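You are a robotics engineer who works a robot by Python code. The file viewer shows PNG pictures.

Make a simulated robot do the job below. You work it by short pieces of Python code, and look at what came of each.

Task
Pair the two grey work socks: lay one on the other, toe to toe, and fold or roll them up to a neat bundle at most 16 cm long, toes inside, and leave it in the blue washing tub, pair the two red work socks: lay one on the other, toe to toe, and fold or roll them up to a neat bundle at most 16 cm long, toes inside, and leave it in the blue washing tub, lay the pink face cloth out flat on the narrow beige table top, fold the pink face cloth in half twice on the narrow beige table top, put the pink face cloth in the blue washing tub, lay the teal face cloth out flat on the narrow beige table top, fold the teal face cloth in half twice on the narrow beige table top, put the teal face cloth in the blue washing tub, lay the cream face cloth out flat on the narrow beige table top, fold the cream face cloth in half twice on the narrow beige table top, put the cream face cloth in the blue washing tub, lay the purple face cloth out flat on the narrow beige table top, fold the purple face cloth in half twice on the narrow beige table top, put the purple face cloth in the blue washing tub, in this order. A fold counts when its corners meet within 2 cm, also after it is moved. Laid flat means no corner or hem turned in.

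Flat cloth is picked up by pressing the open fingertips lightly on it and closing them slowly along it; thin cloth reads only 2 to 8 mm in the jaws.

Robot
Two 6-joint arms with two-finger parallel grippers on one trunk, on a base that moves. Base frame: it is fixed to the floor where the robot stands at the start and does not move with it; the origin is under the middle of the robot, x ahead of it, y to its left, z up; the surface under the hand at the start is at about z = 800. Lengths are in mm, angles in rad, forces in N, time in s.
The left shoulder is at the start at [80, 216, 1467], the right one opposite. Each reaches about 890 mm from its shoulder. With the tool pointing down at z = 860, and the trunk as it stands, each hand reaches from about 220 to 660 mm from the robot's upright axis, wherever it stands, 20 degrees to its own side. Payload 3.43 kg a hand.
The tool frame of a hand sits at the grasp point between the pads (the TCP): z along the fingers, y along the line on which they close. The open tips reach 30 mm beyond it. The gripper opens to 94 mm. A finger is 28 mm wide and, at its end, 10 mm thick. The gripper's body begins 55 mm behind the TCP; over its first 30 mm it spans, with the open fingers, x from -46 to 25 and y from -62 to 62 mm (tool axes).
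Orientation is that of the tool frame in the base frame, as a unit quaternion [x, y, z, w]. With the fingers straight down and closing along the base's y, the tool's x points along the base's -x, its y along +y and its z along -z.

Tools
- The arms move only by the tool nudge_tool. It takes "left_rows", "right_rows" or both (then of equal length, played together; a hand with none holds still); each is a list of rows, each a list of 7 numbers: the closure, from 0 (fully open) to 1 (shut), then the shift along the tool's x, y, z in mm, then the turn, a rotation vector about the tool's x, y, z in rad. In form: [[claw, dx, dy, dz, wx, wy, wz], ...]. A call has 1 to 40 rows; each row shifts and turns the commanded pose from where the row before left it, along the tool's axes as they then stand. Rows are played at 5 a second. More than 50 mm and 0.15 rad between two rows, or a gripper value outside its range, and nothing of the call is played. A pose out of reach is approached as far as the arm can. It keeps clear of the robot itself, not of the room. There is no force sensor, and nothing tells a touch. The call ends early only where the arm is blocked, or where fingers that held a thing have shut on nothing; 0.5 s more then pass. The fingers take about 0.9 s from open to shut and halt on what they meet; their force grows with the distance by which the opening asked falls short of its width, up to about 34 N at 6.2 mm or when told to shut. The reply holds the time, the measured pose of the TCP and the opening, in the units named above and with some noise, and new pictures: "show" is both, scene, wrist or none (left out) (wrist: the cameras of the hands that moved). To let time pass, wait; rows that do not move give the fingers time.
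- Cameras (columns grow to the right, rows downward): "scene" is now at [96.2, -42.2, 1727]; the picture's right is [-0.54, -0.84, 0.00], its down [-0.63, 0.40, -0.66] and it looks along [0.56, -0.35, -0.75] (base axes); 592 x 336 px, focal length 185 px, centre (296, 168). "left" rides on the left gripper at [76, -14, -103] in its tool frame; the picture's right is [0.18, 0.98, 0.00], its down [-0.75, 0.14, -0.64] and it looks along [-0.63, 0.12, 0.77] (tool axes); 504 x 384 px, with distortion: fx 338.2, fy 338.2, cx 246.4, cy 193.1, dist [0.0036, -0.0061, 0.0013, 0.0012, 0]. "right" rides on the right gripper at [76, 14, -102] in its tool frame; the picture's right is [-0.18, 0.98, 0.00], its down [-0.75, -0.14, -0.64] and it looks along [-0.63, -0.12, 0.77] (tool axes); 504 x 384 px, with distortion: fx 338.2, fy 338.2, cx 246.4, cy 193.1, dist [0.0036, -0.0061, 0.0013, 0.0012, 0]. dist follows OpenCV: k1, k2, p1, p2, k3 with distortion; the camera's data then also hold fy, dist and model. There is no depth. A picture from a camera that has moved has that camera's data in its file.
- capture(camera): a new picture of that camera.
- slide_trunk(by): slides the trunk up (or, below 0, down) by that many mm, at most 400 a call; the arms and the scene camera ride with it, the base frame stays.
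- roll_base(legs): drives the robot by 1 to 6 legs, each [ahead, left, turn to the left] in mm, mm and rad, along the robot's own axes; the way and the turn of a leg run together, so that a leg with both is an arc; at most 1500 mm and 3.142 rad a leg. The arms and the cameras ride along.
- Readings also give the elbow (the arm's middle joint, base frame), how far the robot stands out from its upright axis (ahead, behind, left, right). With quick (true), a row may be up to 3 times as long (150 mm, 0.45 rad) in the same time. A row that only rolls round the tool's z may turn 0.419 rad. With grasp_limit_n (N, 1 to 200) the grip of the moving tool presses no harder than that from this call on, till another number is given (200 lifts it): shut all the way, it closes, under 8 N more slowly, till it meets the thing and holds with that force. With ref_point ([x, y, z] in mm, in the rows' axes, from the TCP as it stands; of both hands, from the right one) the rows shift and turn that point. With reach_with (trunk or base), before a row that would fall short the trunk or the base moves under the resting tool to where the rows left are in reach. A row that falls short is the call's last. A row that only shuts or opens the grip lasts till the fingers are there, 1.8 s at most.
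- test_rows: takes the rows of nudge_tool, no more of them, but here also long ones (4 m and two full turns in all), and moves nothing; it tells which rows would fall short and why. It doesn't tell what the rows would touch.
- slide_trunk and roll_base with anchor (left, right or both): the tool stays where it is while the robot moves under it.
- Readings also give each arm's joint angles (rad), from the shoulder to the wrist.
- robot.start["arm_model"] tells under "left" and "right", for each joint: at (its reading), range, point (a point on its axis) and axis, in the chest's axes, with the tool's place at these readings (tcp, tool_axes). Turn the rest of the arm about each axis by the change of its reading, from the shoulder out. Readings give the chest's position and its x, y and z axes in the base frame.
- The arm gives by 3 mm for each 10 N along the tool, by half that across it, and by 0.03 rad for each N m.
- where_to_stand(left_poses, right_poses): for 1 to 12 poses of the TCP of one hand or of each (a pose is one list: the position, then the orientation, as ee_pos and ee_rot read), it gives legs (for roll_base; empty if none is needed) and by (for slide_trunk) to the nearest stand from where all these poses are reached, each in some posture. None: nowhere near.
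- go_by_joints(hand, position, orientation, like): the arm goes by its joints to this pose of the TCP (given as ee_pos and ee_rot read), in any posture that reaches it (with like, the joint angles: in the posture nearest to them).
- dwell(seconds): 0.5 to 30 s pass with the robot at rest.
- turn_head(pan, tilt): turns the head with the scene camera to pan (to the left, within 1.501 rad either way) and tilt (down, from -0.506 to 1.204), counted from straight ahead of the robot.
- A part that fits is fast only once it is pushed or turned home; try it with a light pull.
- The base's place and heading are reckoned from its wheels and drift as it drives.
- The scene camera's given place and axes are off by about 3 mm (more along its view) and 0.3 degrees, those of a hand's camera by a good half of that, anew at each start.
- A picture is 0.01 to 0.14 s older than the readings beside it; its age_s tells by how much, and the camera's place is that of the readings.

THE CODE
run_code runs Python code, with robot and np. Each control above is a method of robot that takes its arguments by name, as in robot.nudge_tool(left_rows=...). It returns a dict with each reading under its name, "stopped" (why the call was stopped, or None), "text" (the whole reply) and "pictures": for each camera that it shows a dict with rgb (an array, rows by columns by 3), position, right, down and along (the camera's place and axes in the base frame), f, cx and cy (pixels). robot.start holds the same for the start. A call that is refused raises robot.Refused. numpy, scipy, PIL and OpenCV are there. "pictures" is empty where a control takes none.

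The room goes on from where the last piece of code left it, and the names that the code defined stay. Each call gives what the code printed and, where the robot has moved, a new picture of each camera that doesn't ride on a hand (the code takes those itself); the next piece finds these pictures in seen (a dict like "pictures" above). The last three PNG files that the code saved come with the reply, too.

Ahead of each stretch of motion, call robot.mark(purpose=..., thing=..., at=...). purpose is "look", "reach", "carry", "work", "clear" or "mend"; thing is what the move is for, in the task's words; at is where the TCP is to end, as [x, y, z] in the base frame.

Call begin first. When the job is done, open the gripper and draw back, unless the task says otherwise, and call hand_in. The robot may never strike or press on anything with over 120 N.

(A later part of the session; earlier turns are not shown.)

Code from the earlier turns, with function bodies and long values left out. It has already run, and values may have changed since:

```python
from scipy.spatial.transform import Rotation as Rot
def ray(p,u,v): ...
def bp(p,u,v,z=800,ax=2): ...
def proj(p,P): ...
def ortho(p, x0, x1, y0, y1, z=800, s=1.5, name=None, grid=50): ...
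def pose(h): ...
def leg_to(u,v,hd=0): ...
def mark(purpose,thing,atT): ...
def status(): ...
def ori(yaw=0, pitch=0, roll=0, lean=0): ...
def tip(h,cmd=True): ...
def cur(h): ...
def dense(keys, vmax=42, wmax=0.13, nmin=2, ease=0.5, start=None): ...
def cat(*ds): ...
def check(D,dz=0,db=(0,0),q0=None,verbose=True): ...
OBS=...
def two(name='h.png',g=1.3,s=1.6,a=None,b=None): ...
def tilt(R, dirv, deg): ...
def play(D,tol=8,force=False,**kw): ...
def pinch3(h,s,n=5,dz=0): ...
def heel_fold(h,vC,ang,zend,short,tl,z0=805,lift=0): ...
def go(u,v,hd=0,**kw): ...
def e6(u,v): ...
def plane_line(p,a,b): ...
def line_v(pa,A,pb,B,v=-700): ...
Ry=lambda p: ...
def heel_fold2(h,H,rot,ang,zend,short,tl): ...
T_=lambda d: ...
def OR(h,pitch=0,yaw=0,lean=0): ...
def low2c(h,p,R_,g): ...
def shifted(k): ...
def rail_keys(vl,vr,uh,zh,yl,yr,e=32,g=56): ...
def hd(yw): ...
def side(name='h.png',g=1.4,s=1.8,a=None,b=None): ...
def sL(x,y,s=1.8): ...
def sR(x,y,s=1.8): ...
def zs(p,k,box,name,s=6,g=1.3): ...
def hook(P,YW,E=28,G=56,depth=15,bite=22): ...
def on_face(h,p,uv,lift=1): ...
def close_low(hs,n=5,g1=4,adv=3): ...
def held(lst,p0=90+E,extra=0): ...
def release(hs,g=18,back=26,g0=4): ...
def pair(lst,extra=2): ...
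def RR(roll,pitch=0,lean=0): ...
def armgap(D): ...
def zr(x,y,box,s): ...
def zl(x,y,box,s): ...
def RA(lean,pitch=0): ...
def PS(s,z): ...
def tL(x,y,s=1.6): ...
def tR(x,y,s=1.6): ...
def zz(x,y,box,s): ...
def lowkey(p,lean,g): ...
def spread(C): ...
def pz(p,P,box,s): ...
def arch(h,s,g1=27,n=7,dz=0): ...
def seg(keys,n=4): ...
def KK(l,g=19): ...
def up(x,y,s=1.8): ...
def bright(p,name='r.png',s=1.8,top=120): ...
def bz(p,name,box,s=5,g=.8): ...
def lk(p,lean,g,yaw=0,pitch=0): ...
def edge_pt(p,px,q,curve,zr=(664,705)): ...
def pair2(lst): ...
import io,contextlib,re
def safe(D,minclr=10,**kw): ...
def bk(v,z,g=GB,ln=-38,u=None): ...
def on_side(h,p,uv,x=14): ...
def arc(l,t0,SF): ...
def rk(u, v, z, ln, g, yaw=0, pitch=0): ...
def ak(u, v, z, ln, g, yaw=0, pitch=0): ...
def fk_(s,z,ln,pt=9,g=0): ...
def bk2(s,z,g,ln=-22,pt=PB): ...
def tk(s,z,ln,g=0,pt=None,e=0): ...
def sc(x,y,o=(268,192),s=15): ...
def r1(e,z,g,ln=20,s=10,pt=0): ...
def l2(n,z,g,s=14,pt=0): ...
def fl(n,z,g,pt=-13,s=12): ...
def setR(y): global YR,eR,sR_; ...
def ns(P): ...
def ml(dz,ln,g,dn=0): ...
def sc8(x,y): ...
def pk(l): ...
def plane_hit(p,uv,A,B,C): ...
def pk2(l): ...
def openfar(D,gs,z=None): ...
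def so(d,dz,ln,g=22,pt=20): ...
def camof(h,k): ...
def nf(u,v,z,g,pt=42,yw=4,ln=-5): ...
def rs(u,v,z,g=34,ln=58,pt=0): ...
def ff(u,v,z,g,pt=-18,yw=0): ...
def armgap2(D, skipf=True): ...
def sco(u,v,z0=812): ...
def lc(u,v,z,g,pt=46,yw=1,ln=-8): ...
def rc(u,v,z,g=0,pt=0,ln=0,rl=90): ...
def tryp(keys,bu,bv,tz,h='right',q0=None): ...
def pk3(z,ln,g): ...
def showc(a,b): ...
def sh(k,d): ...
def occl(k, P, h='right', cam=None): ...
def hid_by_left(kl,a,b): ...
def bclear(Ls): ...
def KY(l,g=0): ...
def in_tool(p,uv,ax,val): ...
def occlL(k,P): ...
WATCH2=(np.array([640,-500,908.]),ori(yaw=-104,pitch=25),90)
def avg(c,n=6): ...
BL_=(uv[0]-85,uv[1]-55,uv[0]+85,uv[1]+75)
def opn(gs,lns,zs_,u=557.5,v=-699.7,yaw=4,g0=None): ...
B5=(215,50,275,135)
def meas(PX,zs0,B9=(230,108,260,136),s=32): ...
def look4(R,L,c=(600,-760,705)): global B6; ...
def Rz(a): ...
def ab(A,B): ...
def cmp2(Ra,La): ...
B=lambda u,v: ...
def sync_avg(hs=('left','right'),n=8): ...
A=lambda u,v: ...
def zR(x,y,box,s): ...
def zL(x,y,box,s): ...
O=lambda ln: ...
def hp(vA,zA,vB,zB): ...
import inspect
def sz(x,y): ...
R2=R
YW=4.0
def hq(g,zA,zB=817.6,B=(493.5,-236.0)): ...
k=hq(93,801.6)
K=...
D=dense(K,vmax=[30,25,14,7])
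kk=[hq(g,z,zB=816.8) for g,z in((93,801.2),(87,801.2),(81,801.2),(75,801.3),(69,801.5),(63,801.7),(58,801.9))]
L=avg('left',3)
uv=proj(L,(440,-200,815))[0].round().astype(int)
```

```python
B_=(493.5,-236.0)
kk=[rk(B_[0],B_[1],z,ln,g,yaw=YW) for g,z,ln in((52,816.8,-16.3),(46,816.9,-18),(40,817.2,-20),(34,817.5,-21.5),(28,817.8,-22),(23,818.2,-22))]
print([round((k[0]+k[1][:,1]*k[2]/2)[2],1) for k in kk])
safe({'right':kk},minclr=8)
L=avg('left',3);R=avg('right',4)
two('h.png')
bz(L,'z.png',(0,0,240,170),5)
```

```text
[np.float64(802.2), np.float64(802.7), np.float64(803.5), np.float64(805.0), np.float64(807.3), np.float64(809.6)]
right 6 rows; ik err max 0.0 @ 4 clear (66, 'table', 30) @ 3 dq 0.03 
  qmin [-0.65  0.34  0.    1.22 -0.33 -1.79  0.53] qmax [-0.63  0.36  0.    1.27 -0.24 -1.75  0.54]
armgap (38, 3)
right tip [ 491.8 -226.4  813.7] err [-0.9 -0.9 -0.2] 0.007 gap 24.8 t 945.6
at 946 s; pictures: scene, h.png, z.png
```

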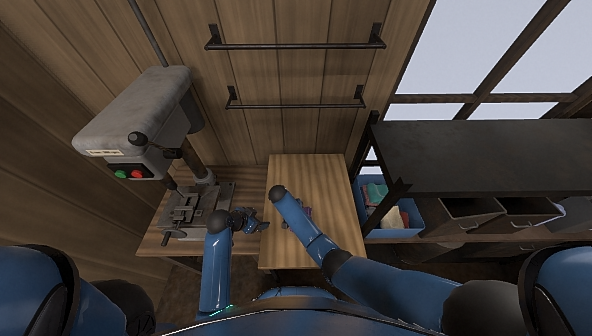

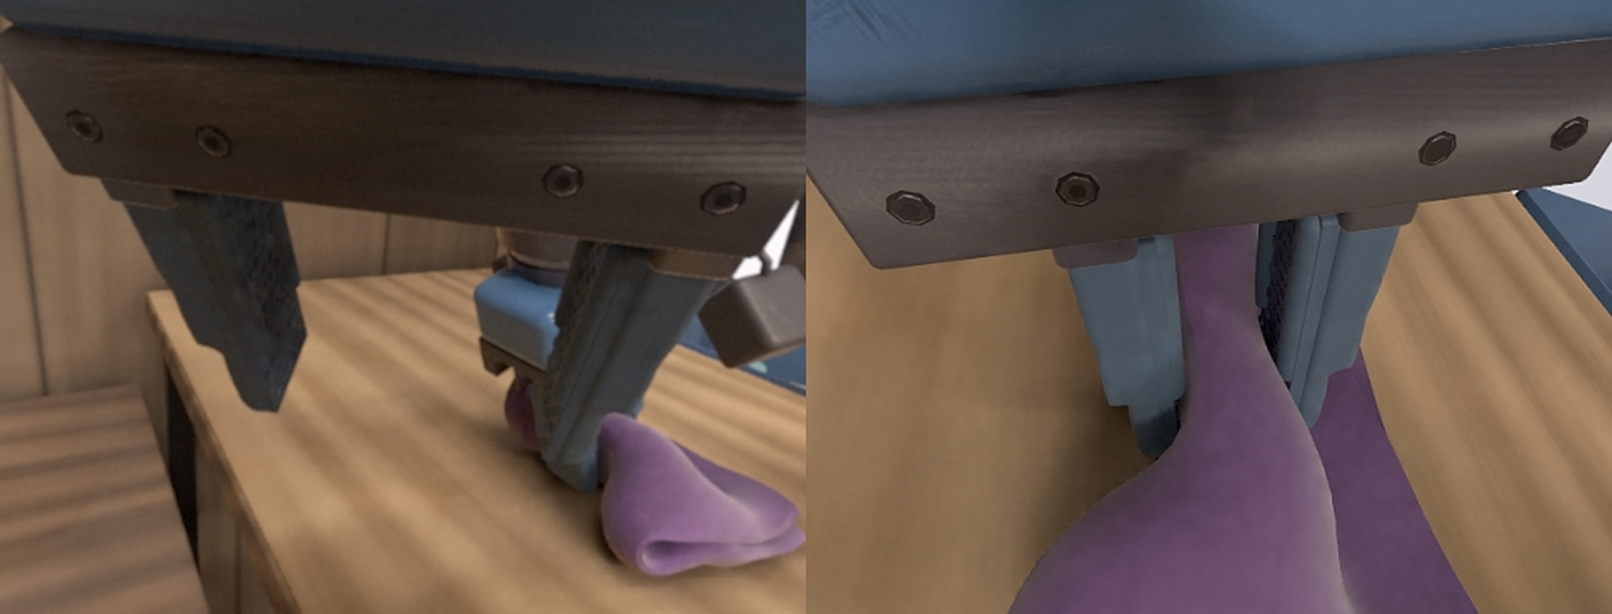

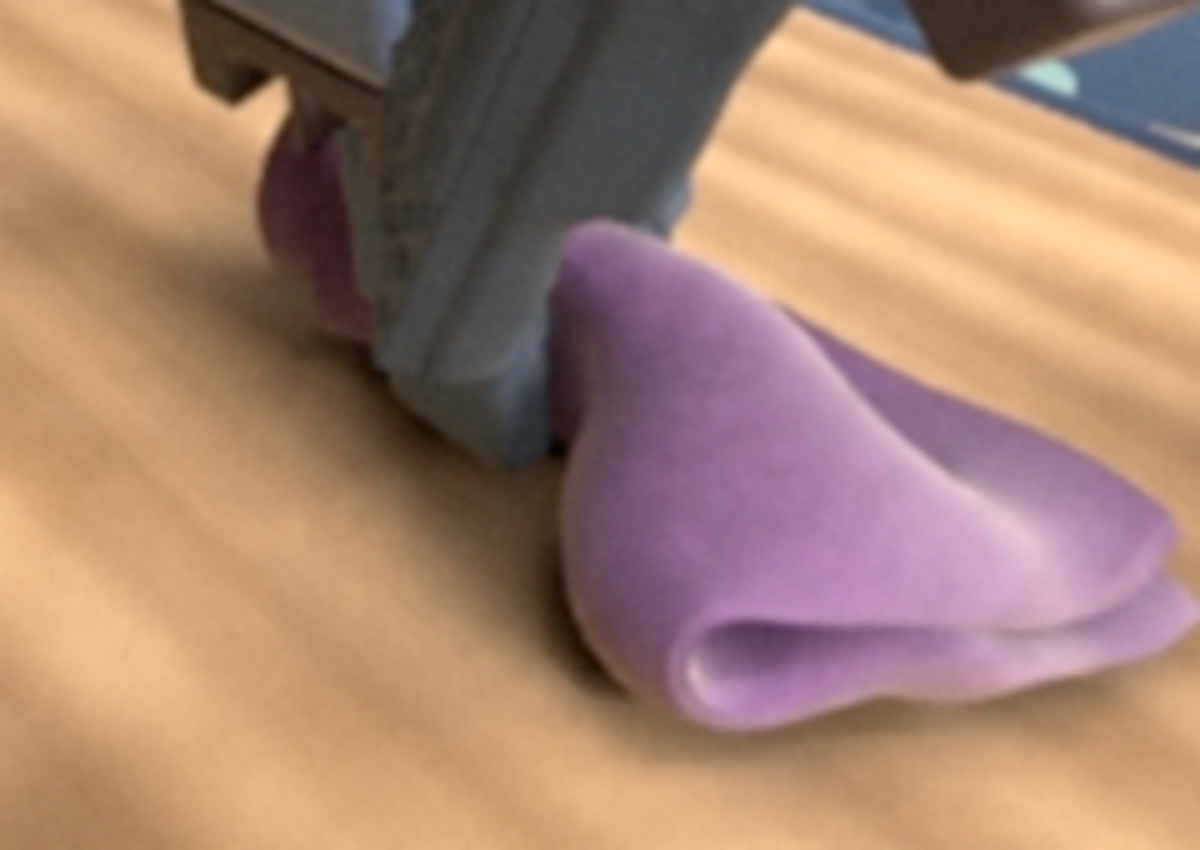

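```python
t,R_,g=cur('right')
mark('carry','purple face cloth',(480,-250,912))
D0={'right':[(t,R_,0),(t+[0,-1,0.5],R_,0)]}
K={'right':[(t+[0,-4,10],ori(yaw=YW,lean=-21),0),(t+[-1,-12,32],ori(yaw=3,lean=-16),0),(np.array([485,-250,872.]),ori(yaw=2,lean=-9,pitch=2),0)]}
D=cat(D0,dense(K,vmax=[8,12,16],start={'right':D0['right'][-1]}))
safe(D,minclr=8)
L=avg('left',3);R=avg('right',4)
two('h.png')
bz(L,'z.png',(0,0,260,260),4)
```

```text
right 9 rows; ik err max 0.0 @ 2 clear (67, 'table', 24) @ 0 dq 0.1 
  qmin [-0.64  0.21  0.    1.24 -0.33 -1.91  0.43] qmax [-0.52  0.35  0.    1.66 -0.16 -1.79  0.54]
armgap (41, 0)
right tip [ 483.6 -251.1  872. ] err [-1.3 -1.  -0. ] 0.008 gap 18.7 t 947.9
at 948 s; pictures: scene, h.png, z.png
```

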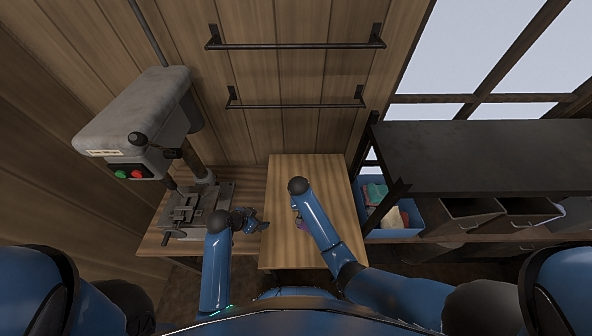

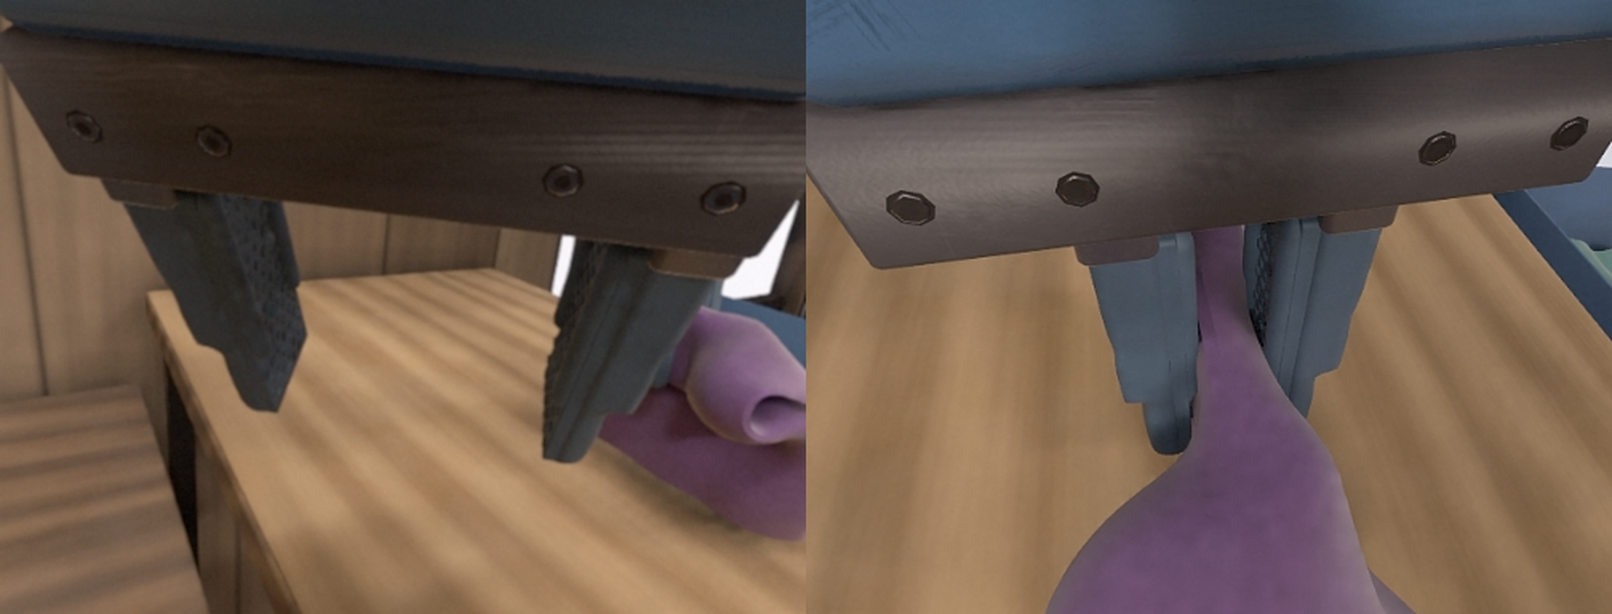

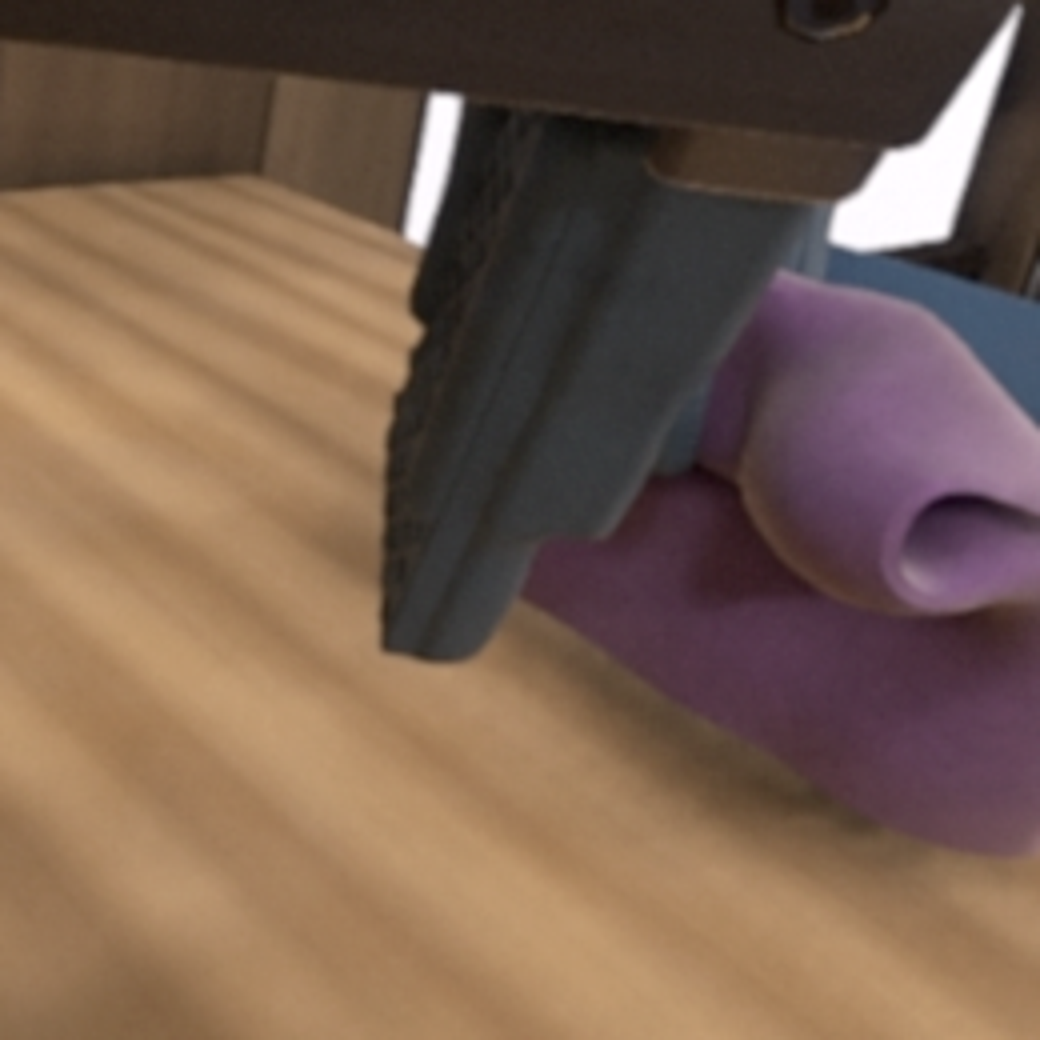

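```python
print(WATCH2,BL_,B5);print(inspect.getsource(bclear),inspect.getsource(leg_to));print(OBS)
mark('carry','purple face cloth',(338,-413,927))
K={'right':KY([(470,-275,893,9,-6,1),(440,-315,903,15,-4,0),(395,-362,905,22,-4,0),(352,-415,900,27,-4,0)])}
D=dense(K,vmax=32)
safe(D,minclr=8)
L=avg('left',2);R=avg('right',2);two('h.png')
```

```text
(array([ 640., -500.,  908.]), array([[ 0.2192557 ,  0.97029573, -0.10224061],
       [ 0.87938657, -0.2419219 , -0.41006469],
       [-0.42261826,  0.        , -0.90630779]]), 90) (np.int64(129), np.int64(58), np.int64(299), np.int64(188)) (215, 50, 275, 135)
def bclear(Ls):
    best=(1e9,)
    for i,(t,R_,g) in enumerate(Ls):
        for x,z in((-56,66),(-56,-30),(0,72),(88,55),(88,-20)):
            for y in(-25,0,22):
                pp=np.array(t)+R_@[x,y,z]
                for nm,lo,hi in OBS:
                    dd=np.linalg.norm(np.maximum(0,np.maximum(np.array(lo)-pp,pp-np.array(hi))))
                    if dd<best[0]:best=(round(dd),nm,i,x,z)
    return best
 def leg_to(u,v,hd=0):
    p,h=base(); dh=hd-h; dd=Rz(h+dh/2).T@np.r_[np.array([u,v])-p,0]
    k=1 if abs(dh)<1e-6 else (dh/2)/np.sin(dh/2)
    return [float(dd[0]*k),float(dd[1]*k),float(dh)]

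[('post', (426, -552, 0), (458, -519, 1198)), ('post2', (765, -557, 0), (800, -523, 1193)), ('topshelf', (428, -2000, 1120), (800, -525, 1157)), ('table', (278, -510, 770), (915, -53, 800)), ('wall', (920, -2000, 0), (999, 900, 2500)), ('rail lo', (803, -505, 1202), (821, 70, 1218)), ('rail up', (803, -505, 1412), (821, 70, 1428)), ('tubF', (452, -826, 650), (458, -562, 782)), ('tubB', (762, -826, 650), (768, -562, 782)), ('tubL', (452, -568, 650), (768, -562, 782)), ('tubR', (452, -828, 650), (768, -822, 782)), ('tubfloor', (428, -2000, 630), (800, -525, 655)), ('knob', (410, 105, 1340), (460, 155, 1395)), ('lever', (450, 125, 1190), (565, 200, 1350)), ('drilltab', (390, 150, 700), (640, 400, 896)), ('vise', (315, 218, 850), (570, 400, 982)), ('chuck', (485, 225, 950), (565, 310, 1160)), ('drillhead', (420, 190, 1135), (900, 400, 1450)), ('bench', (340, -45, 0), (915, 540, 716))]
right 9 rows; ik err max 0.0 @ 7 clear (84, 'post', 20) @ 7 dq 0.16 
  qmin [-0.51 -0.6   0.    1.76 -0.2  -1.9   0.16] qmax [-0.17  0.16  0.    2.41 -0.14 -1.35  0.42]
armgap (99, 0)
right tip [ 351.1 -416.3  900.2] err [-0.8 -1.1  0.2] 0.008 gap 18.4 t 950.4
at 950 s; pictures: scene, h.png
```

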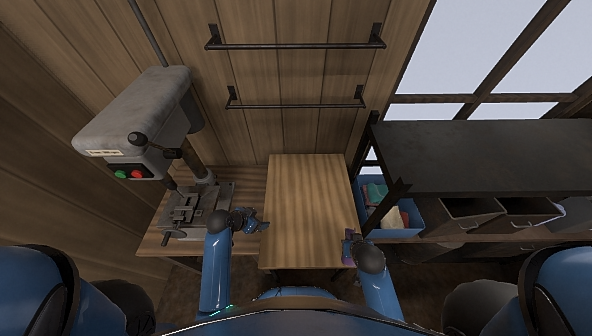

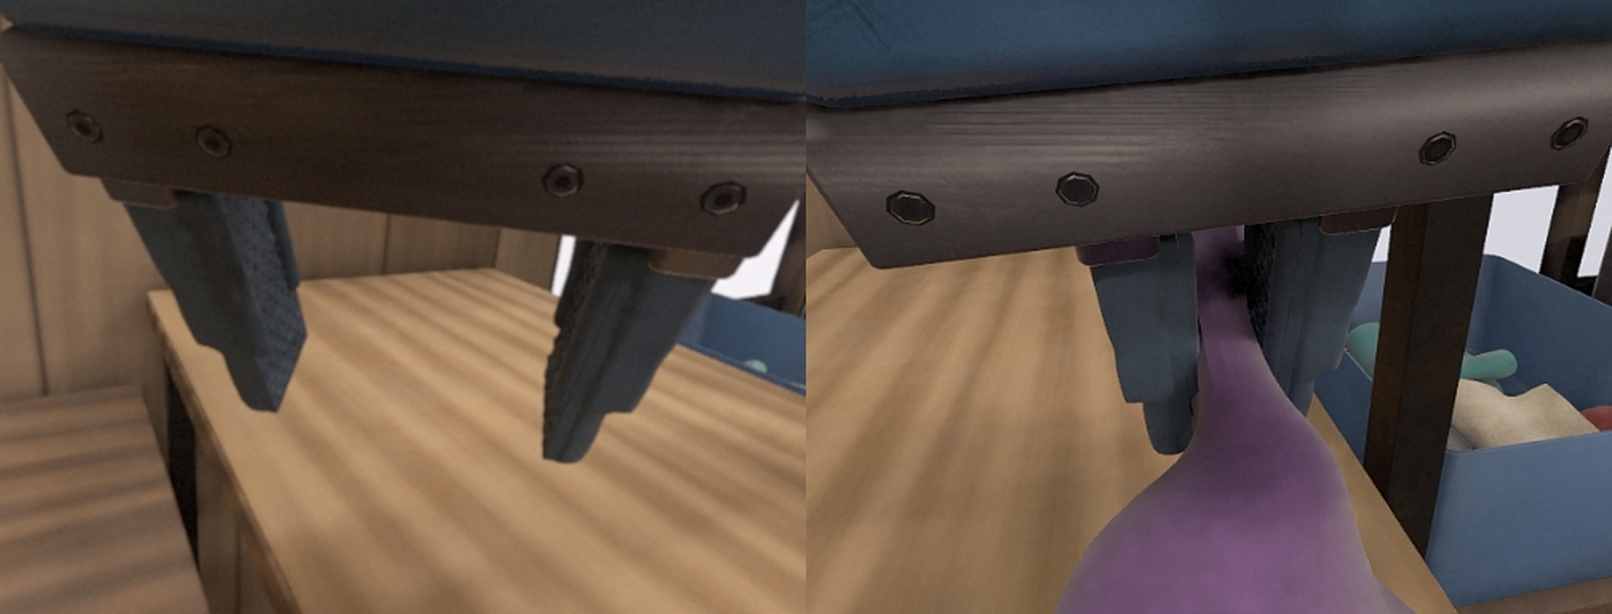

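```python
mark('carry','purple face cloth',(313,-670,927))
r=go(0,-470);print(r['stopped']);status()
L=avg('left',2);R=avg('right',3);two('h.png')
```

```text
base (array([  -3.76428894, -460.42322935]), 0.0) t 953.2
None
t 953.2 base [  -4. -460.] 0.0 chest z 1390.1
left [ 400.6 -305.6  940.7] z [ 0.4  -0.34 -0.85] y [ 0.65  0.76 -0.  ] gap 70.2 q [0.061, -0.291, 0.0, 2.238, 0.379, -1.525, -0.7] elb [   9. -252. 1033.]
right [ 310.6 -670.1  926.6] z [ 0.45 -0.07 -0.89] y [ 0.01  1.   -0.07] gap 18.4 q [-0.169, -0.602, 0.0, 2.41, -0.145, -1.358, 0.157] elb [ -94. -709. 1071.]
at 953 s; pictures: scene, h.png
```

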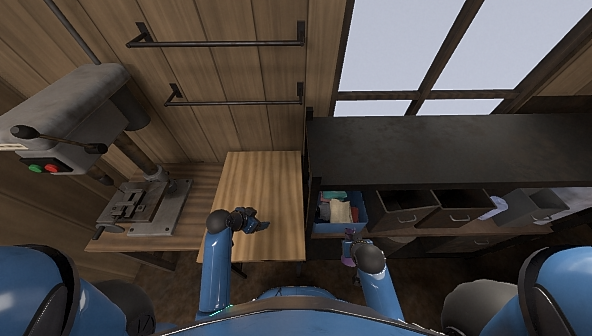

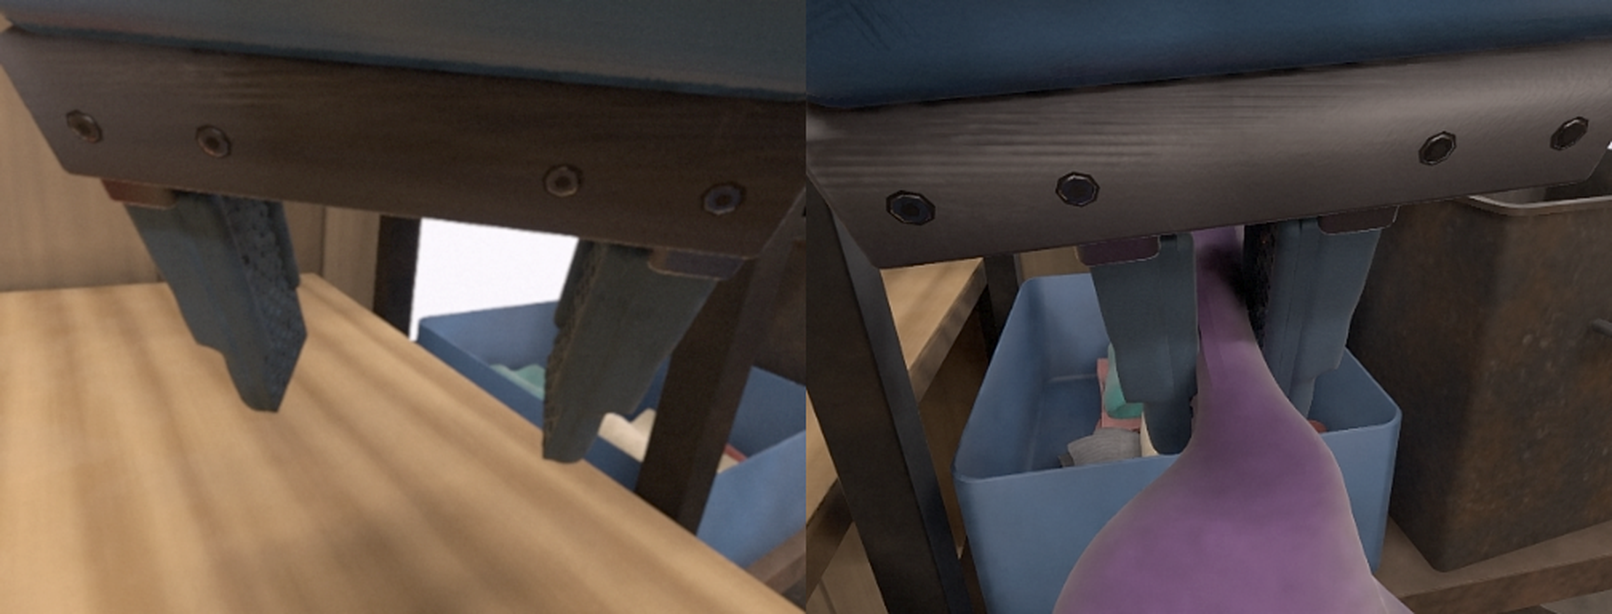

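```python
for nm,q in [('FL',(955,472)),('front',(1040,474)),('front',(1130,462)),('front',(1340,433)),('FR',(1400,414)),('right',(1352,352)),('left',(985,385)),('BL',(1024,281)),('back',(1070,275))]:
    print(nm,bp(R,*tR(*q),783).round())
S=avg('scene',5)
ortho(S,380,820,-880,-460,z=783,s=2.2,name='z.png',grid=50);
```

```text
FL [ 458. -547.  783.]
front [ 447. -594.  783.]
front [ 448. -642.  783.]
front [ 451. -768.  783.]
FR [ 463. -813.  783.]
right [ 548. -816.  783.]
left [ 551. -544.  783.]
BL [ 767. -539.  783.]
back [ 776. -586.  783.]
at 953 s; pictures: z.png
```

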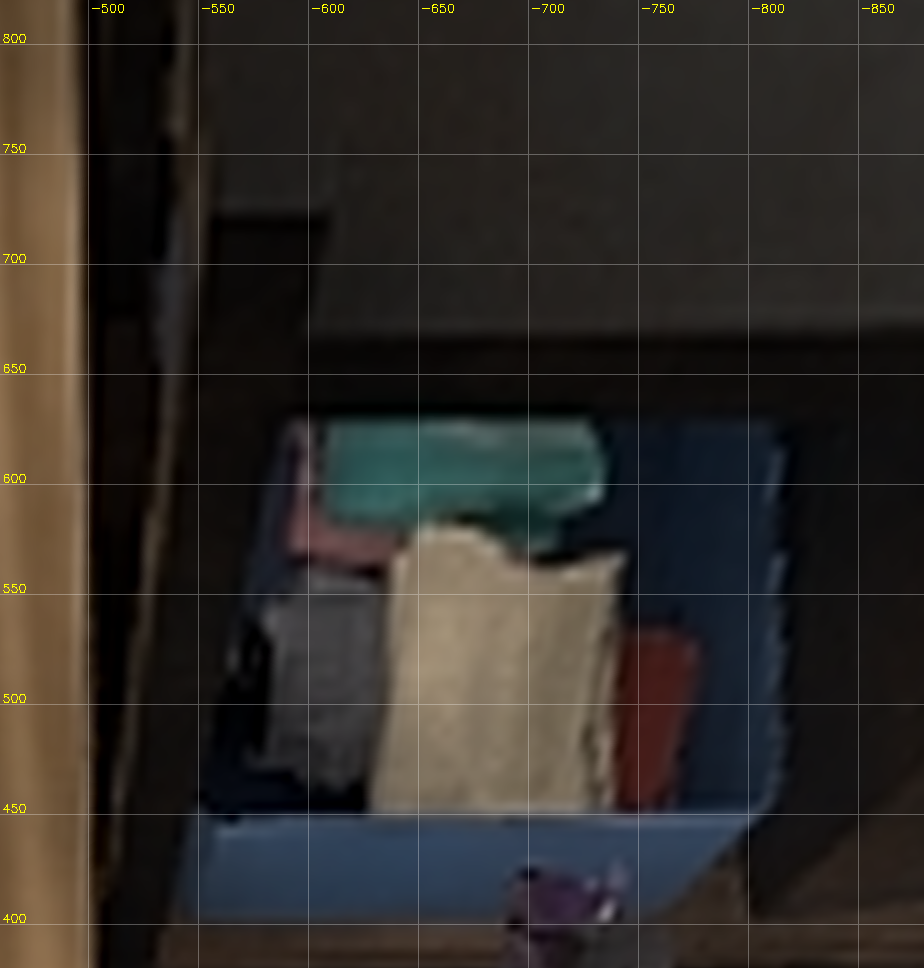

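```python
for i,(nm,lo,hi) in enumerate(OBS):
    if nm.startswith('tub') or nm.startswith('post') or nm=='topshelf':
        pass
def clr(keys,h='right',vmax=30):
    D_=dense({h:keys},vmax=vmax);f=io.StringIO()
    with contextlib.redirect_stdout(f): check(D_)
    return f.getvalue().split('\n')[0]
for z in (891,905,920):
  for p in (30,39,46):
    low=68*np.cos(np.radians(p))+88*np.sin(np.radians(p))
    print(z,p,round(z-low),clr(KY([(400,-685,z+3,p-4,-4,0),(470,-700,z,p,-5,0),(520,-712,z-5,p,-6,0)])))
```

```text
891 30 788 right 8 rows; ik err max 0.0 @ 1 clear (-6, 'topshelf', 17) @ 7 dq 0.09 
891 39 783 right 8 rows; ik err max 0.0 @ 1 clear (30, 'topshelf', 17) @ 7 dq 0.08 
891 46 780 right 8 rows; ik err max 0.0 @ 1 clear (58, 'topshelf', 17) @ 7 dq 0.17 
905 30 802 right 8 rows; ik err max 0.0 @ 1 clear (-16, 'topshelf', 17) @ 7 dq 0.1 
905 39 797 right 8 rows; ik err max 0.0 @ 1 clear (21, 'topshelf', 17) @ 7 dq 0.08 
905 46 794 right 8 rows; ik err max 0.0 @ 1 clear (49, 'topshelf', 17) @ 7 dq 0.15 
920 30 817 right 8 rows; ik err max 0.0 @ 1 clear (-21, 'topshelf', 17) @ 7 dq 0.1 
920 39 812 right 8 rows; ik err max 0.0 @ 1 clear (14, 'topshelf', 17) @ 7 dq 0.08 
920 46 809 right 8 rows; ik err max 0.0 @ 1 clear (41, 'topshelf', 17) @ 7 dq 0.12
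at 953 s; pictures: none, as the robot has not moved
```

```python
from scipy.spatial.transform import Slerp
W2=(WATCH2[0]+np.array([-3,4,0]),WATCH2[1],90)
t0,R0l,g0=cur('left');sl=Slerp([0,1],Rot.from_matrix([R0l,W2[1]]))
KL_=[(np.array(p,float),sl(a).as_matrix(),g) for p,a,g in (((480,-340,930),.25,78),((560,-395,930),.55,85),((620,-465,915),.87,90))]+[W2]
KR_=KY([(395,-683,912,38,-4,0),(470,-700,913,43,-5,0),(520,-713,903,42,-6,0),(548,-724,872,35,-8,0)])
D=dense({'left':KL_,'right':KR_},vmax=30)
check(D);print(bclear(D['left']),bclear(D['right']),armgap(D))
```

```text
left 12 rows; ik err max 0.0 @ 9 clear (67, 'post2', 25) @ 11 dq 0.21 
  qmin [-0.25 -0.23  0.    0.75  0.39 -1.73 -1.57] qmax [ 0.06  0.8   0.    2.21  0.46 -1.55 -0.74]
right 12 rows; ik err max 0.0 @ 10 clear (12, 'topshelf', 17) @ 11 dq 0.1 
  qmin [-0.14 -0.59  0.    1.85 -0.14 -1.31 -0.09] qmax [ 0.05 -0.05  0.    2.4  -0.05 -1.08  0.13]
(21, 'table', 11, 88, 55) (28, 'tubF', 7, 88, 55) (170, 11)
at 953 s; pictures: none, as the robot has not moved
```

```python
KR_=KY([(395,-683,912,38,-4,0),(470,-700,913,43,-5,0),(520,-713,901,42,-6,0),(546,-724,868,37,-8,0)])
D=dense({'left':KL_,'right':KR_},vmax=26)
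mark('carry','purple face cloth',(528,-720,892))
safe(D,minclr=15)
L=avg('left',6);R=avg('right',3);two('h.png')
bz(L,'z.png',(100,40,340,260),4,g=.8)
```

```text
left 14 rows; ik err max 0.0 @ 12 clear (67, 'post2', 25) @ 13 dq 0.18 
  qmin [-0.25 -0.24  0.    0.75  0.39 -1.73 -1.57] qmax [ 0.06  0.8   0.    2.21  0.46 -1.55 -0.73]
right 14 rows; ik err max 0.0 @ 1 clear (22, 'topshelf', 17) @ 12 dq 0.09 
  qmin [-0.15 -0.59  0.    1.85 -0.14 -1.32 -0.09] qmax [ 0.05 -0.08  0.    2.4  -0.05 -1.08  0.14]
armgap (171, 13)
left tip [ 637.5 -495.1  907.9] err [ 0.5  0.9 -0.1] 0.006 gap 90.4 t 957.1
right tip [ 547.4 -722.2  868.4] err [1.2 1.7 0.3] 0.007 gap 18.4 t 957.1
at 957 s; pictures: scene, h.png, z.png
```

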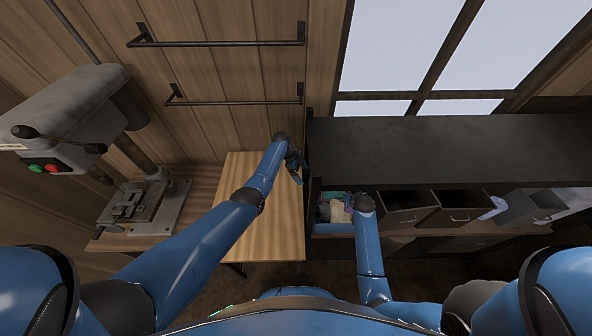

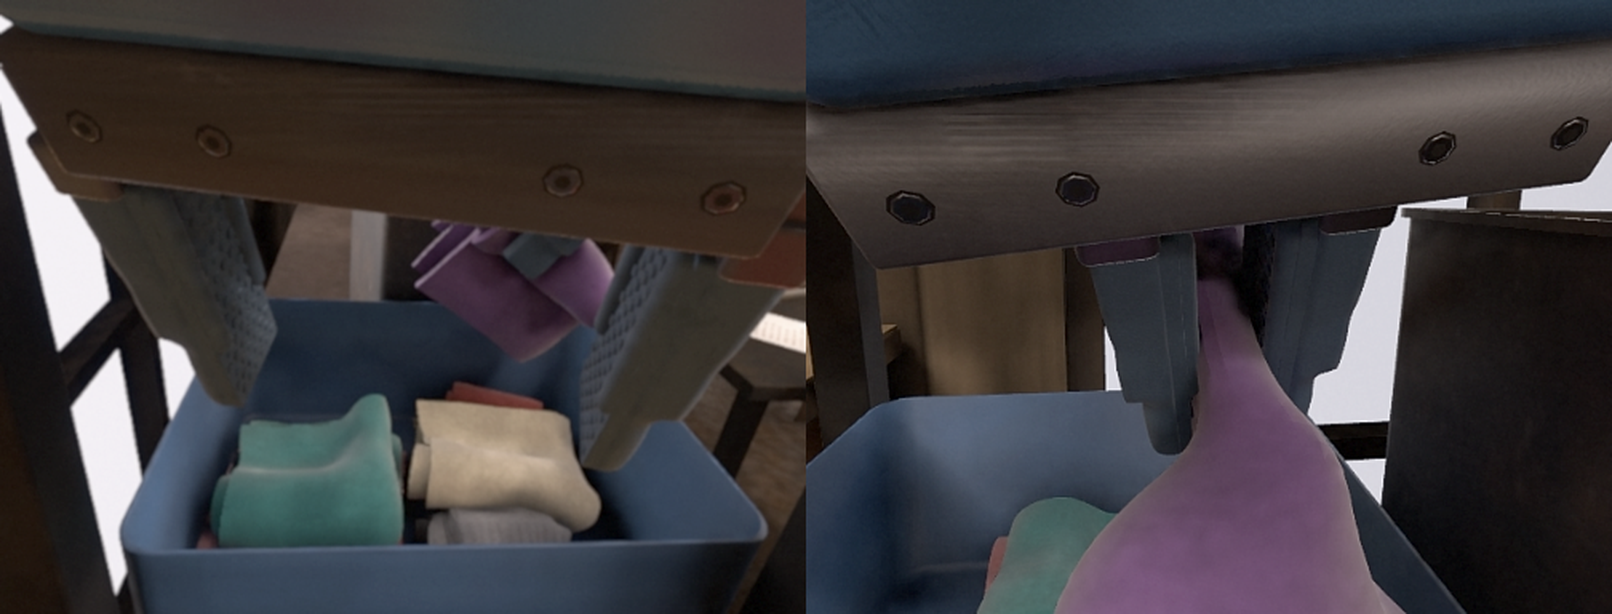

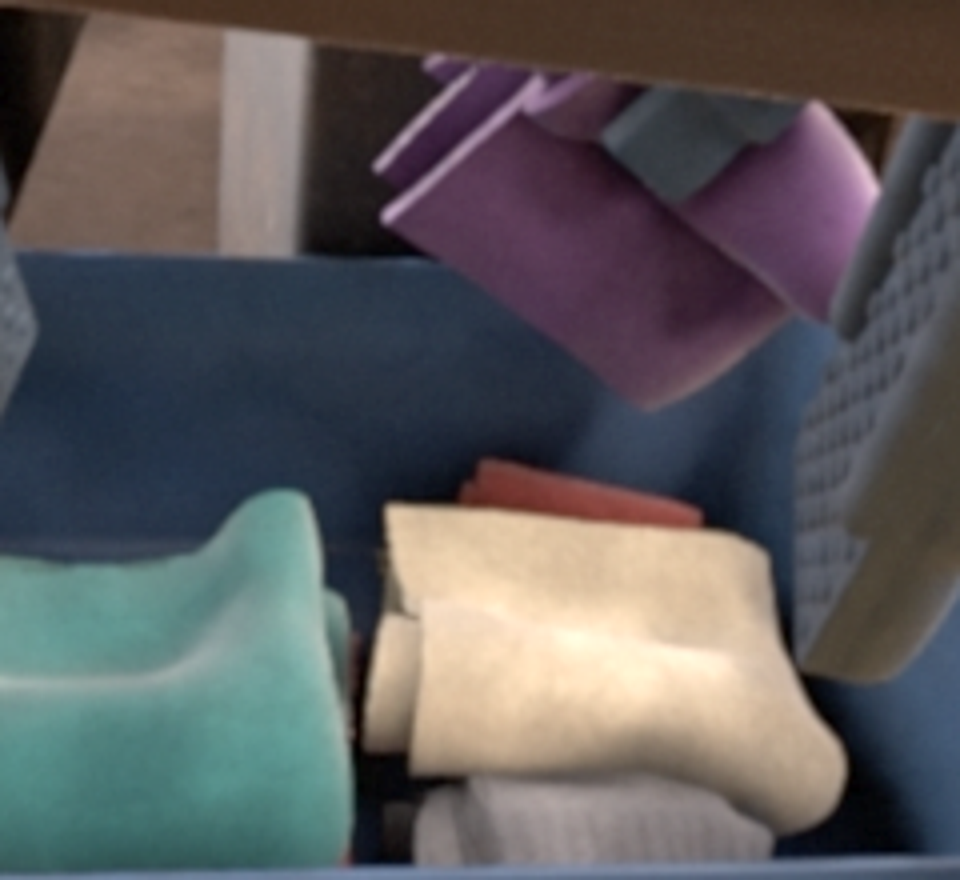

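```python
Bq=(100,40,340,260);L0=L
for nm,q,zs_ in [('creamL4',(386,504),(712,718,724)),('cream near-right',(765,550),(705,715,722)),('cream mid edge',(600,520),(712,718)),('ridge far',(422,603),(728,738)),('ridge mid',(600,635),(728,738)),('ridge near',(720,660),(725,735)),('crease far',(412,775),(705,712,720)),('crease mid',(620,773),(705,712)),('crease near',(830,810),(700,710)),('red far',(482,462),(700,)),('red near',(700,512),(700,)),('teal near hump',(300,495),(720,735)),('teal near',(350,760),(700,715))]:
    print(nm,[bp(L,*zz(*q,Bq,4),z).round().tolist() for z in zs_])
for nm,q in [('L1 far',(385,222)),('L2 far',(376,170)),('L1 near',(648,408)),('L3',(424,62))]:
    print(nm,[bp(L,*zz(*q,Bq,4),v,1).round().tolist() for v in (-720,-735,-750,-765)])
print(pz(L,tip('right',False)+pose('right')[1][:,1]*9.2,Bq,4))
S=avg('scene',6)
ortho(S,420,720,-850,-560,z=720,s=3.2,name='z2.png',grid=20);
```

```text
creamL4 [[597.0, -770.0, 712.0], [598.0, -762.0, 718.0], [599.0, -753.0, 724.0]]
cream near-right [[459.0, -757.0, 705.0], [465.0, -744.0, 715.0], [470.0, -734.0, 722.0]]
cream mid edge [[520.0, -763.0, 712.0], [522.0, -755.0, 718.0]]
ridge far [[593.0, -697.0, 728.0], [595.0, -684.0, 738.0]]
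ridge mid [[540.0, -683.0, 728.0], [545.0, -672.0, 738.0]]
ridge near [[505.0, -676.0, 725.0], [510.0, -665.0, 735.0]]
crease far [[599.0, -650.0, 705.0], [600.0, -644.0, 712.0], [601.0, -636.0, 720.0]]
crease mid [[538.0, -651.0, 705.0], [541.0, -644.0, 712.0]]
crease near [[478.0, -642.0, 700.0], [483.0, -633.0, 710.0]]
red far [[554.0, -817.0, 700.0]]
red near [[473.0, -787.0, 700.0]]
teal near hump [[629.0, -763.0, 720.0], [630.0, -742.0, 735.0]]
teal near [[615.0, -661.0, 700.0], [617.0, -646.0, 715.0]]
L1 far [[612.0, -720.0, 844.0], [611.0, -735.0, 838.0], [609.0, -750.0, 831.0], [607.0, -765.0, 825.0]]
L2 far [[616.0, -720.0, 860.0], [615.0, -735.0, 854.0], [613.0, -750.0, 848.0], [612.0, -765.0, 842.0]]
L1 near [[526.0, -720.0, 786.0], [520.0, -735.0, 777.0], [515.0, -750.0, 768.0], [509.0, -765.0, 759.0]]
L3 [[606.0, -720.0, 892.0], [604.0, -735.0, 887.0], [602.0, -750.0, 883.0], [600.0, -765.0, 878.0]]
[628. 167.]
at 957 s; pictures: z2.png
```

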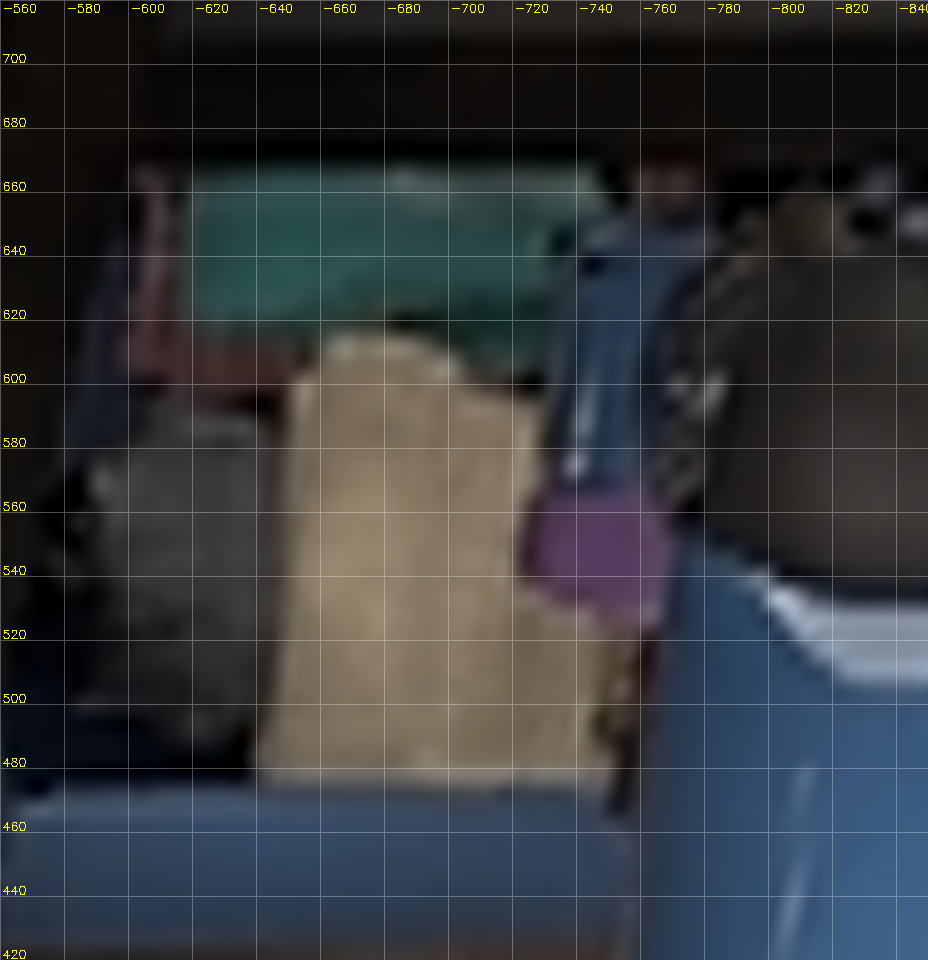

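```python
mark('carry','purple face cloth',(556,-724,765))
KR_=KY([(551,-727,848,28,-9,0),(554,-729,823,14,-10,0),(556,-730,800,2,-10,0),(556,-730,792,0,-10,0)])
D=dense({'right':KR_},vmax=16,wmax=.1)
safe(D,minclr=10)
L=avg('left',6);R=avg('right',3);two('h.png')
bz(L,'z.png',(100,40,340,260),4,g=.8)
```

```text
right 8 rows; ik err max 0.0 @ 5 clear (20, 'topshelf', 17) @ 0 dq 0.13 
  qmin [ 0.02 -0.05  0.    1.2  -0.17 -1.56 -0.09] qmax [ 0.05  0.36  0.    1.82 -0.1  -1.17 -0.02]
armgap (153, 5)
right tip [ 556.9 -729.   792.8] err [0.9 1.2 0.8] 0.005 gap 18.4 t 959.3
at 959 s; pictures: scene, h.png, z.png
```

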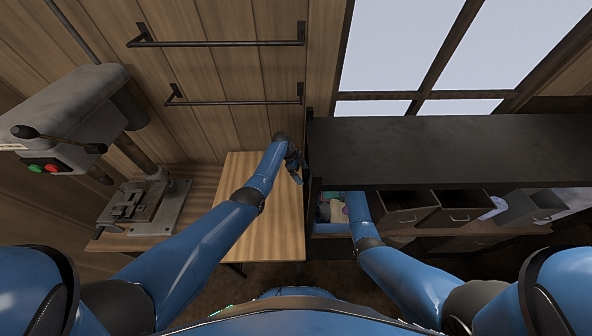

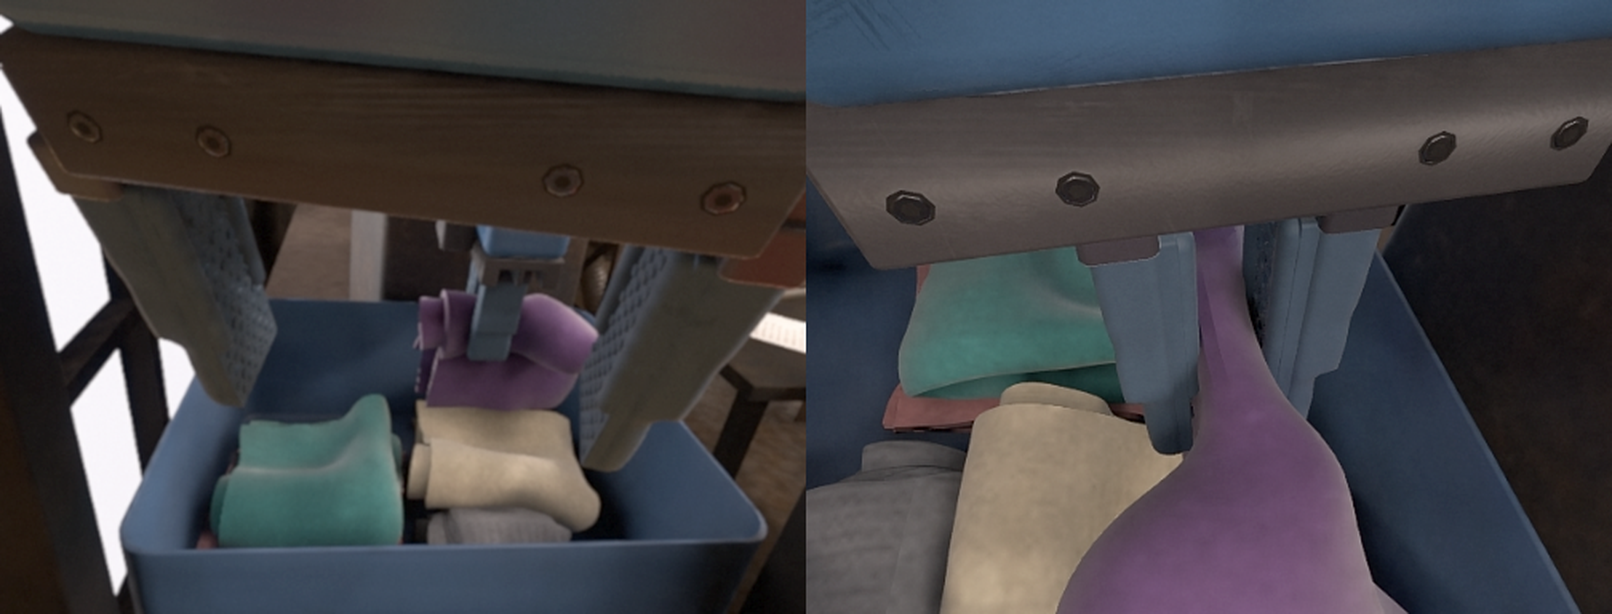

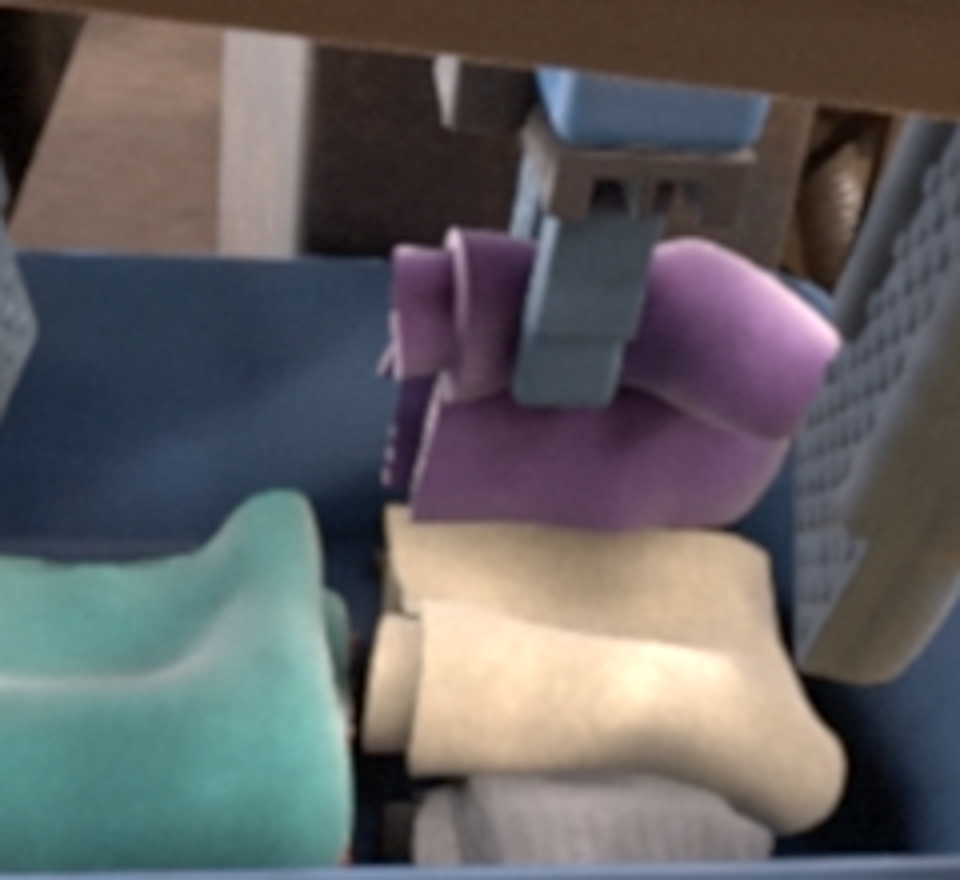

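```python
L1_=L
pA,RA=np.array([547.4,-722.2,868.4]),ori(pitch=37,lean=-8)
pB,RB=tip('right',False),pose('right')[1]
for nm,q in [('L1 far',(412,520)),('L2 far',(385,484)),('L3 far',(378,372)),('L1 mid',(610,532)),('L1 near',(725,527))]:
    print(nm,[bp(L,*zz(*q,Bq,4),v,1).round().tolist() for v in (-720,-735,-750,-765,-780)])
# rigid-body triangulation of the L1 corner in the tool frame
def inT(cam,px,p,R_):
    o,d=ray(cam,*px);return R_.T@(o-p),R_.T@d
for nm,qa,qb in [('L1',(385,222),(412,520)),('L2',(376,170),(385,484)),('L3',(424,62),(378,372)),('L1near',(648,408),(725,527))]:
    A=np.zeros((3,3));b=np.zeros(3);rs=[inT(L0,zz(*qa,Bq,4),pA,RA),inT(L1_,zz(*qb,Bq,4),pB,RB)]
    for o,d in rs:
        M=np.eye(3)-np.outer(d,d);A+=M;b+=M@o
    X=np.linalg.solve(A,b);print(nm,(pB+RB@X).round(),[round(np.linalg.norm(np.cross(X-o,d)),1) for o,d in rs])
S=avg('scene',6)
ortho(S,420,720,-850,-560,z=760,s=3.2,name='z2.png',grid=20);
```

```text
L1 far [[595.0, -720.0, 742.0], [593.0, -735.0, 731.0], [590.0, -750.0, 720.0], [588.0, -765.0, 709.0], [585.0, -780.0, 698.0]]
L2 far [[605.0, -720.0, 755.0], [603.0, -735.0, 745.0], [601.0, -750.0, 735.0], [599.0, -765.0, 724.0], [597.0, -780.0, 714.0]]
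L3 far [[610.0, -720.0, 795.0], [608.0, -735.0, 787.0], [607.0, -750.0, 778.0], [605.0, -765.0, 770.0], [603.0, -780.0, 761.0]]
L1 mid [[530.0, -720.0, 739.0], [525.0, -735.0, 728.0], [520.0, -750.0, 717.0], [514.0, -765.0, 706.0], [509.0, -780.0, 695.0]]
L1 near [[492.0, -720.0, 742.0], [485.0, -735.0, 731.0], [479.0, -750.0, 720.0], [472.0, -765.0, 709.0], [465.0, -780.0, 698.0]]
L1 [ 594. -731.  735.] [np.float64(1.4), np.float64(1.4)]
L2 [ 604. -739.  743.] [np.float64(1.6), np.float64(1.6)]
L3 [ 607. -759.  774.] [np.float64(1.2), np.float64(1.2)]
L1near [ 491. -724.  739.] [np.float64(0.4), np.float64(0.4)]
at 960 s; pictures: z2.png
```

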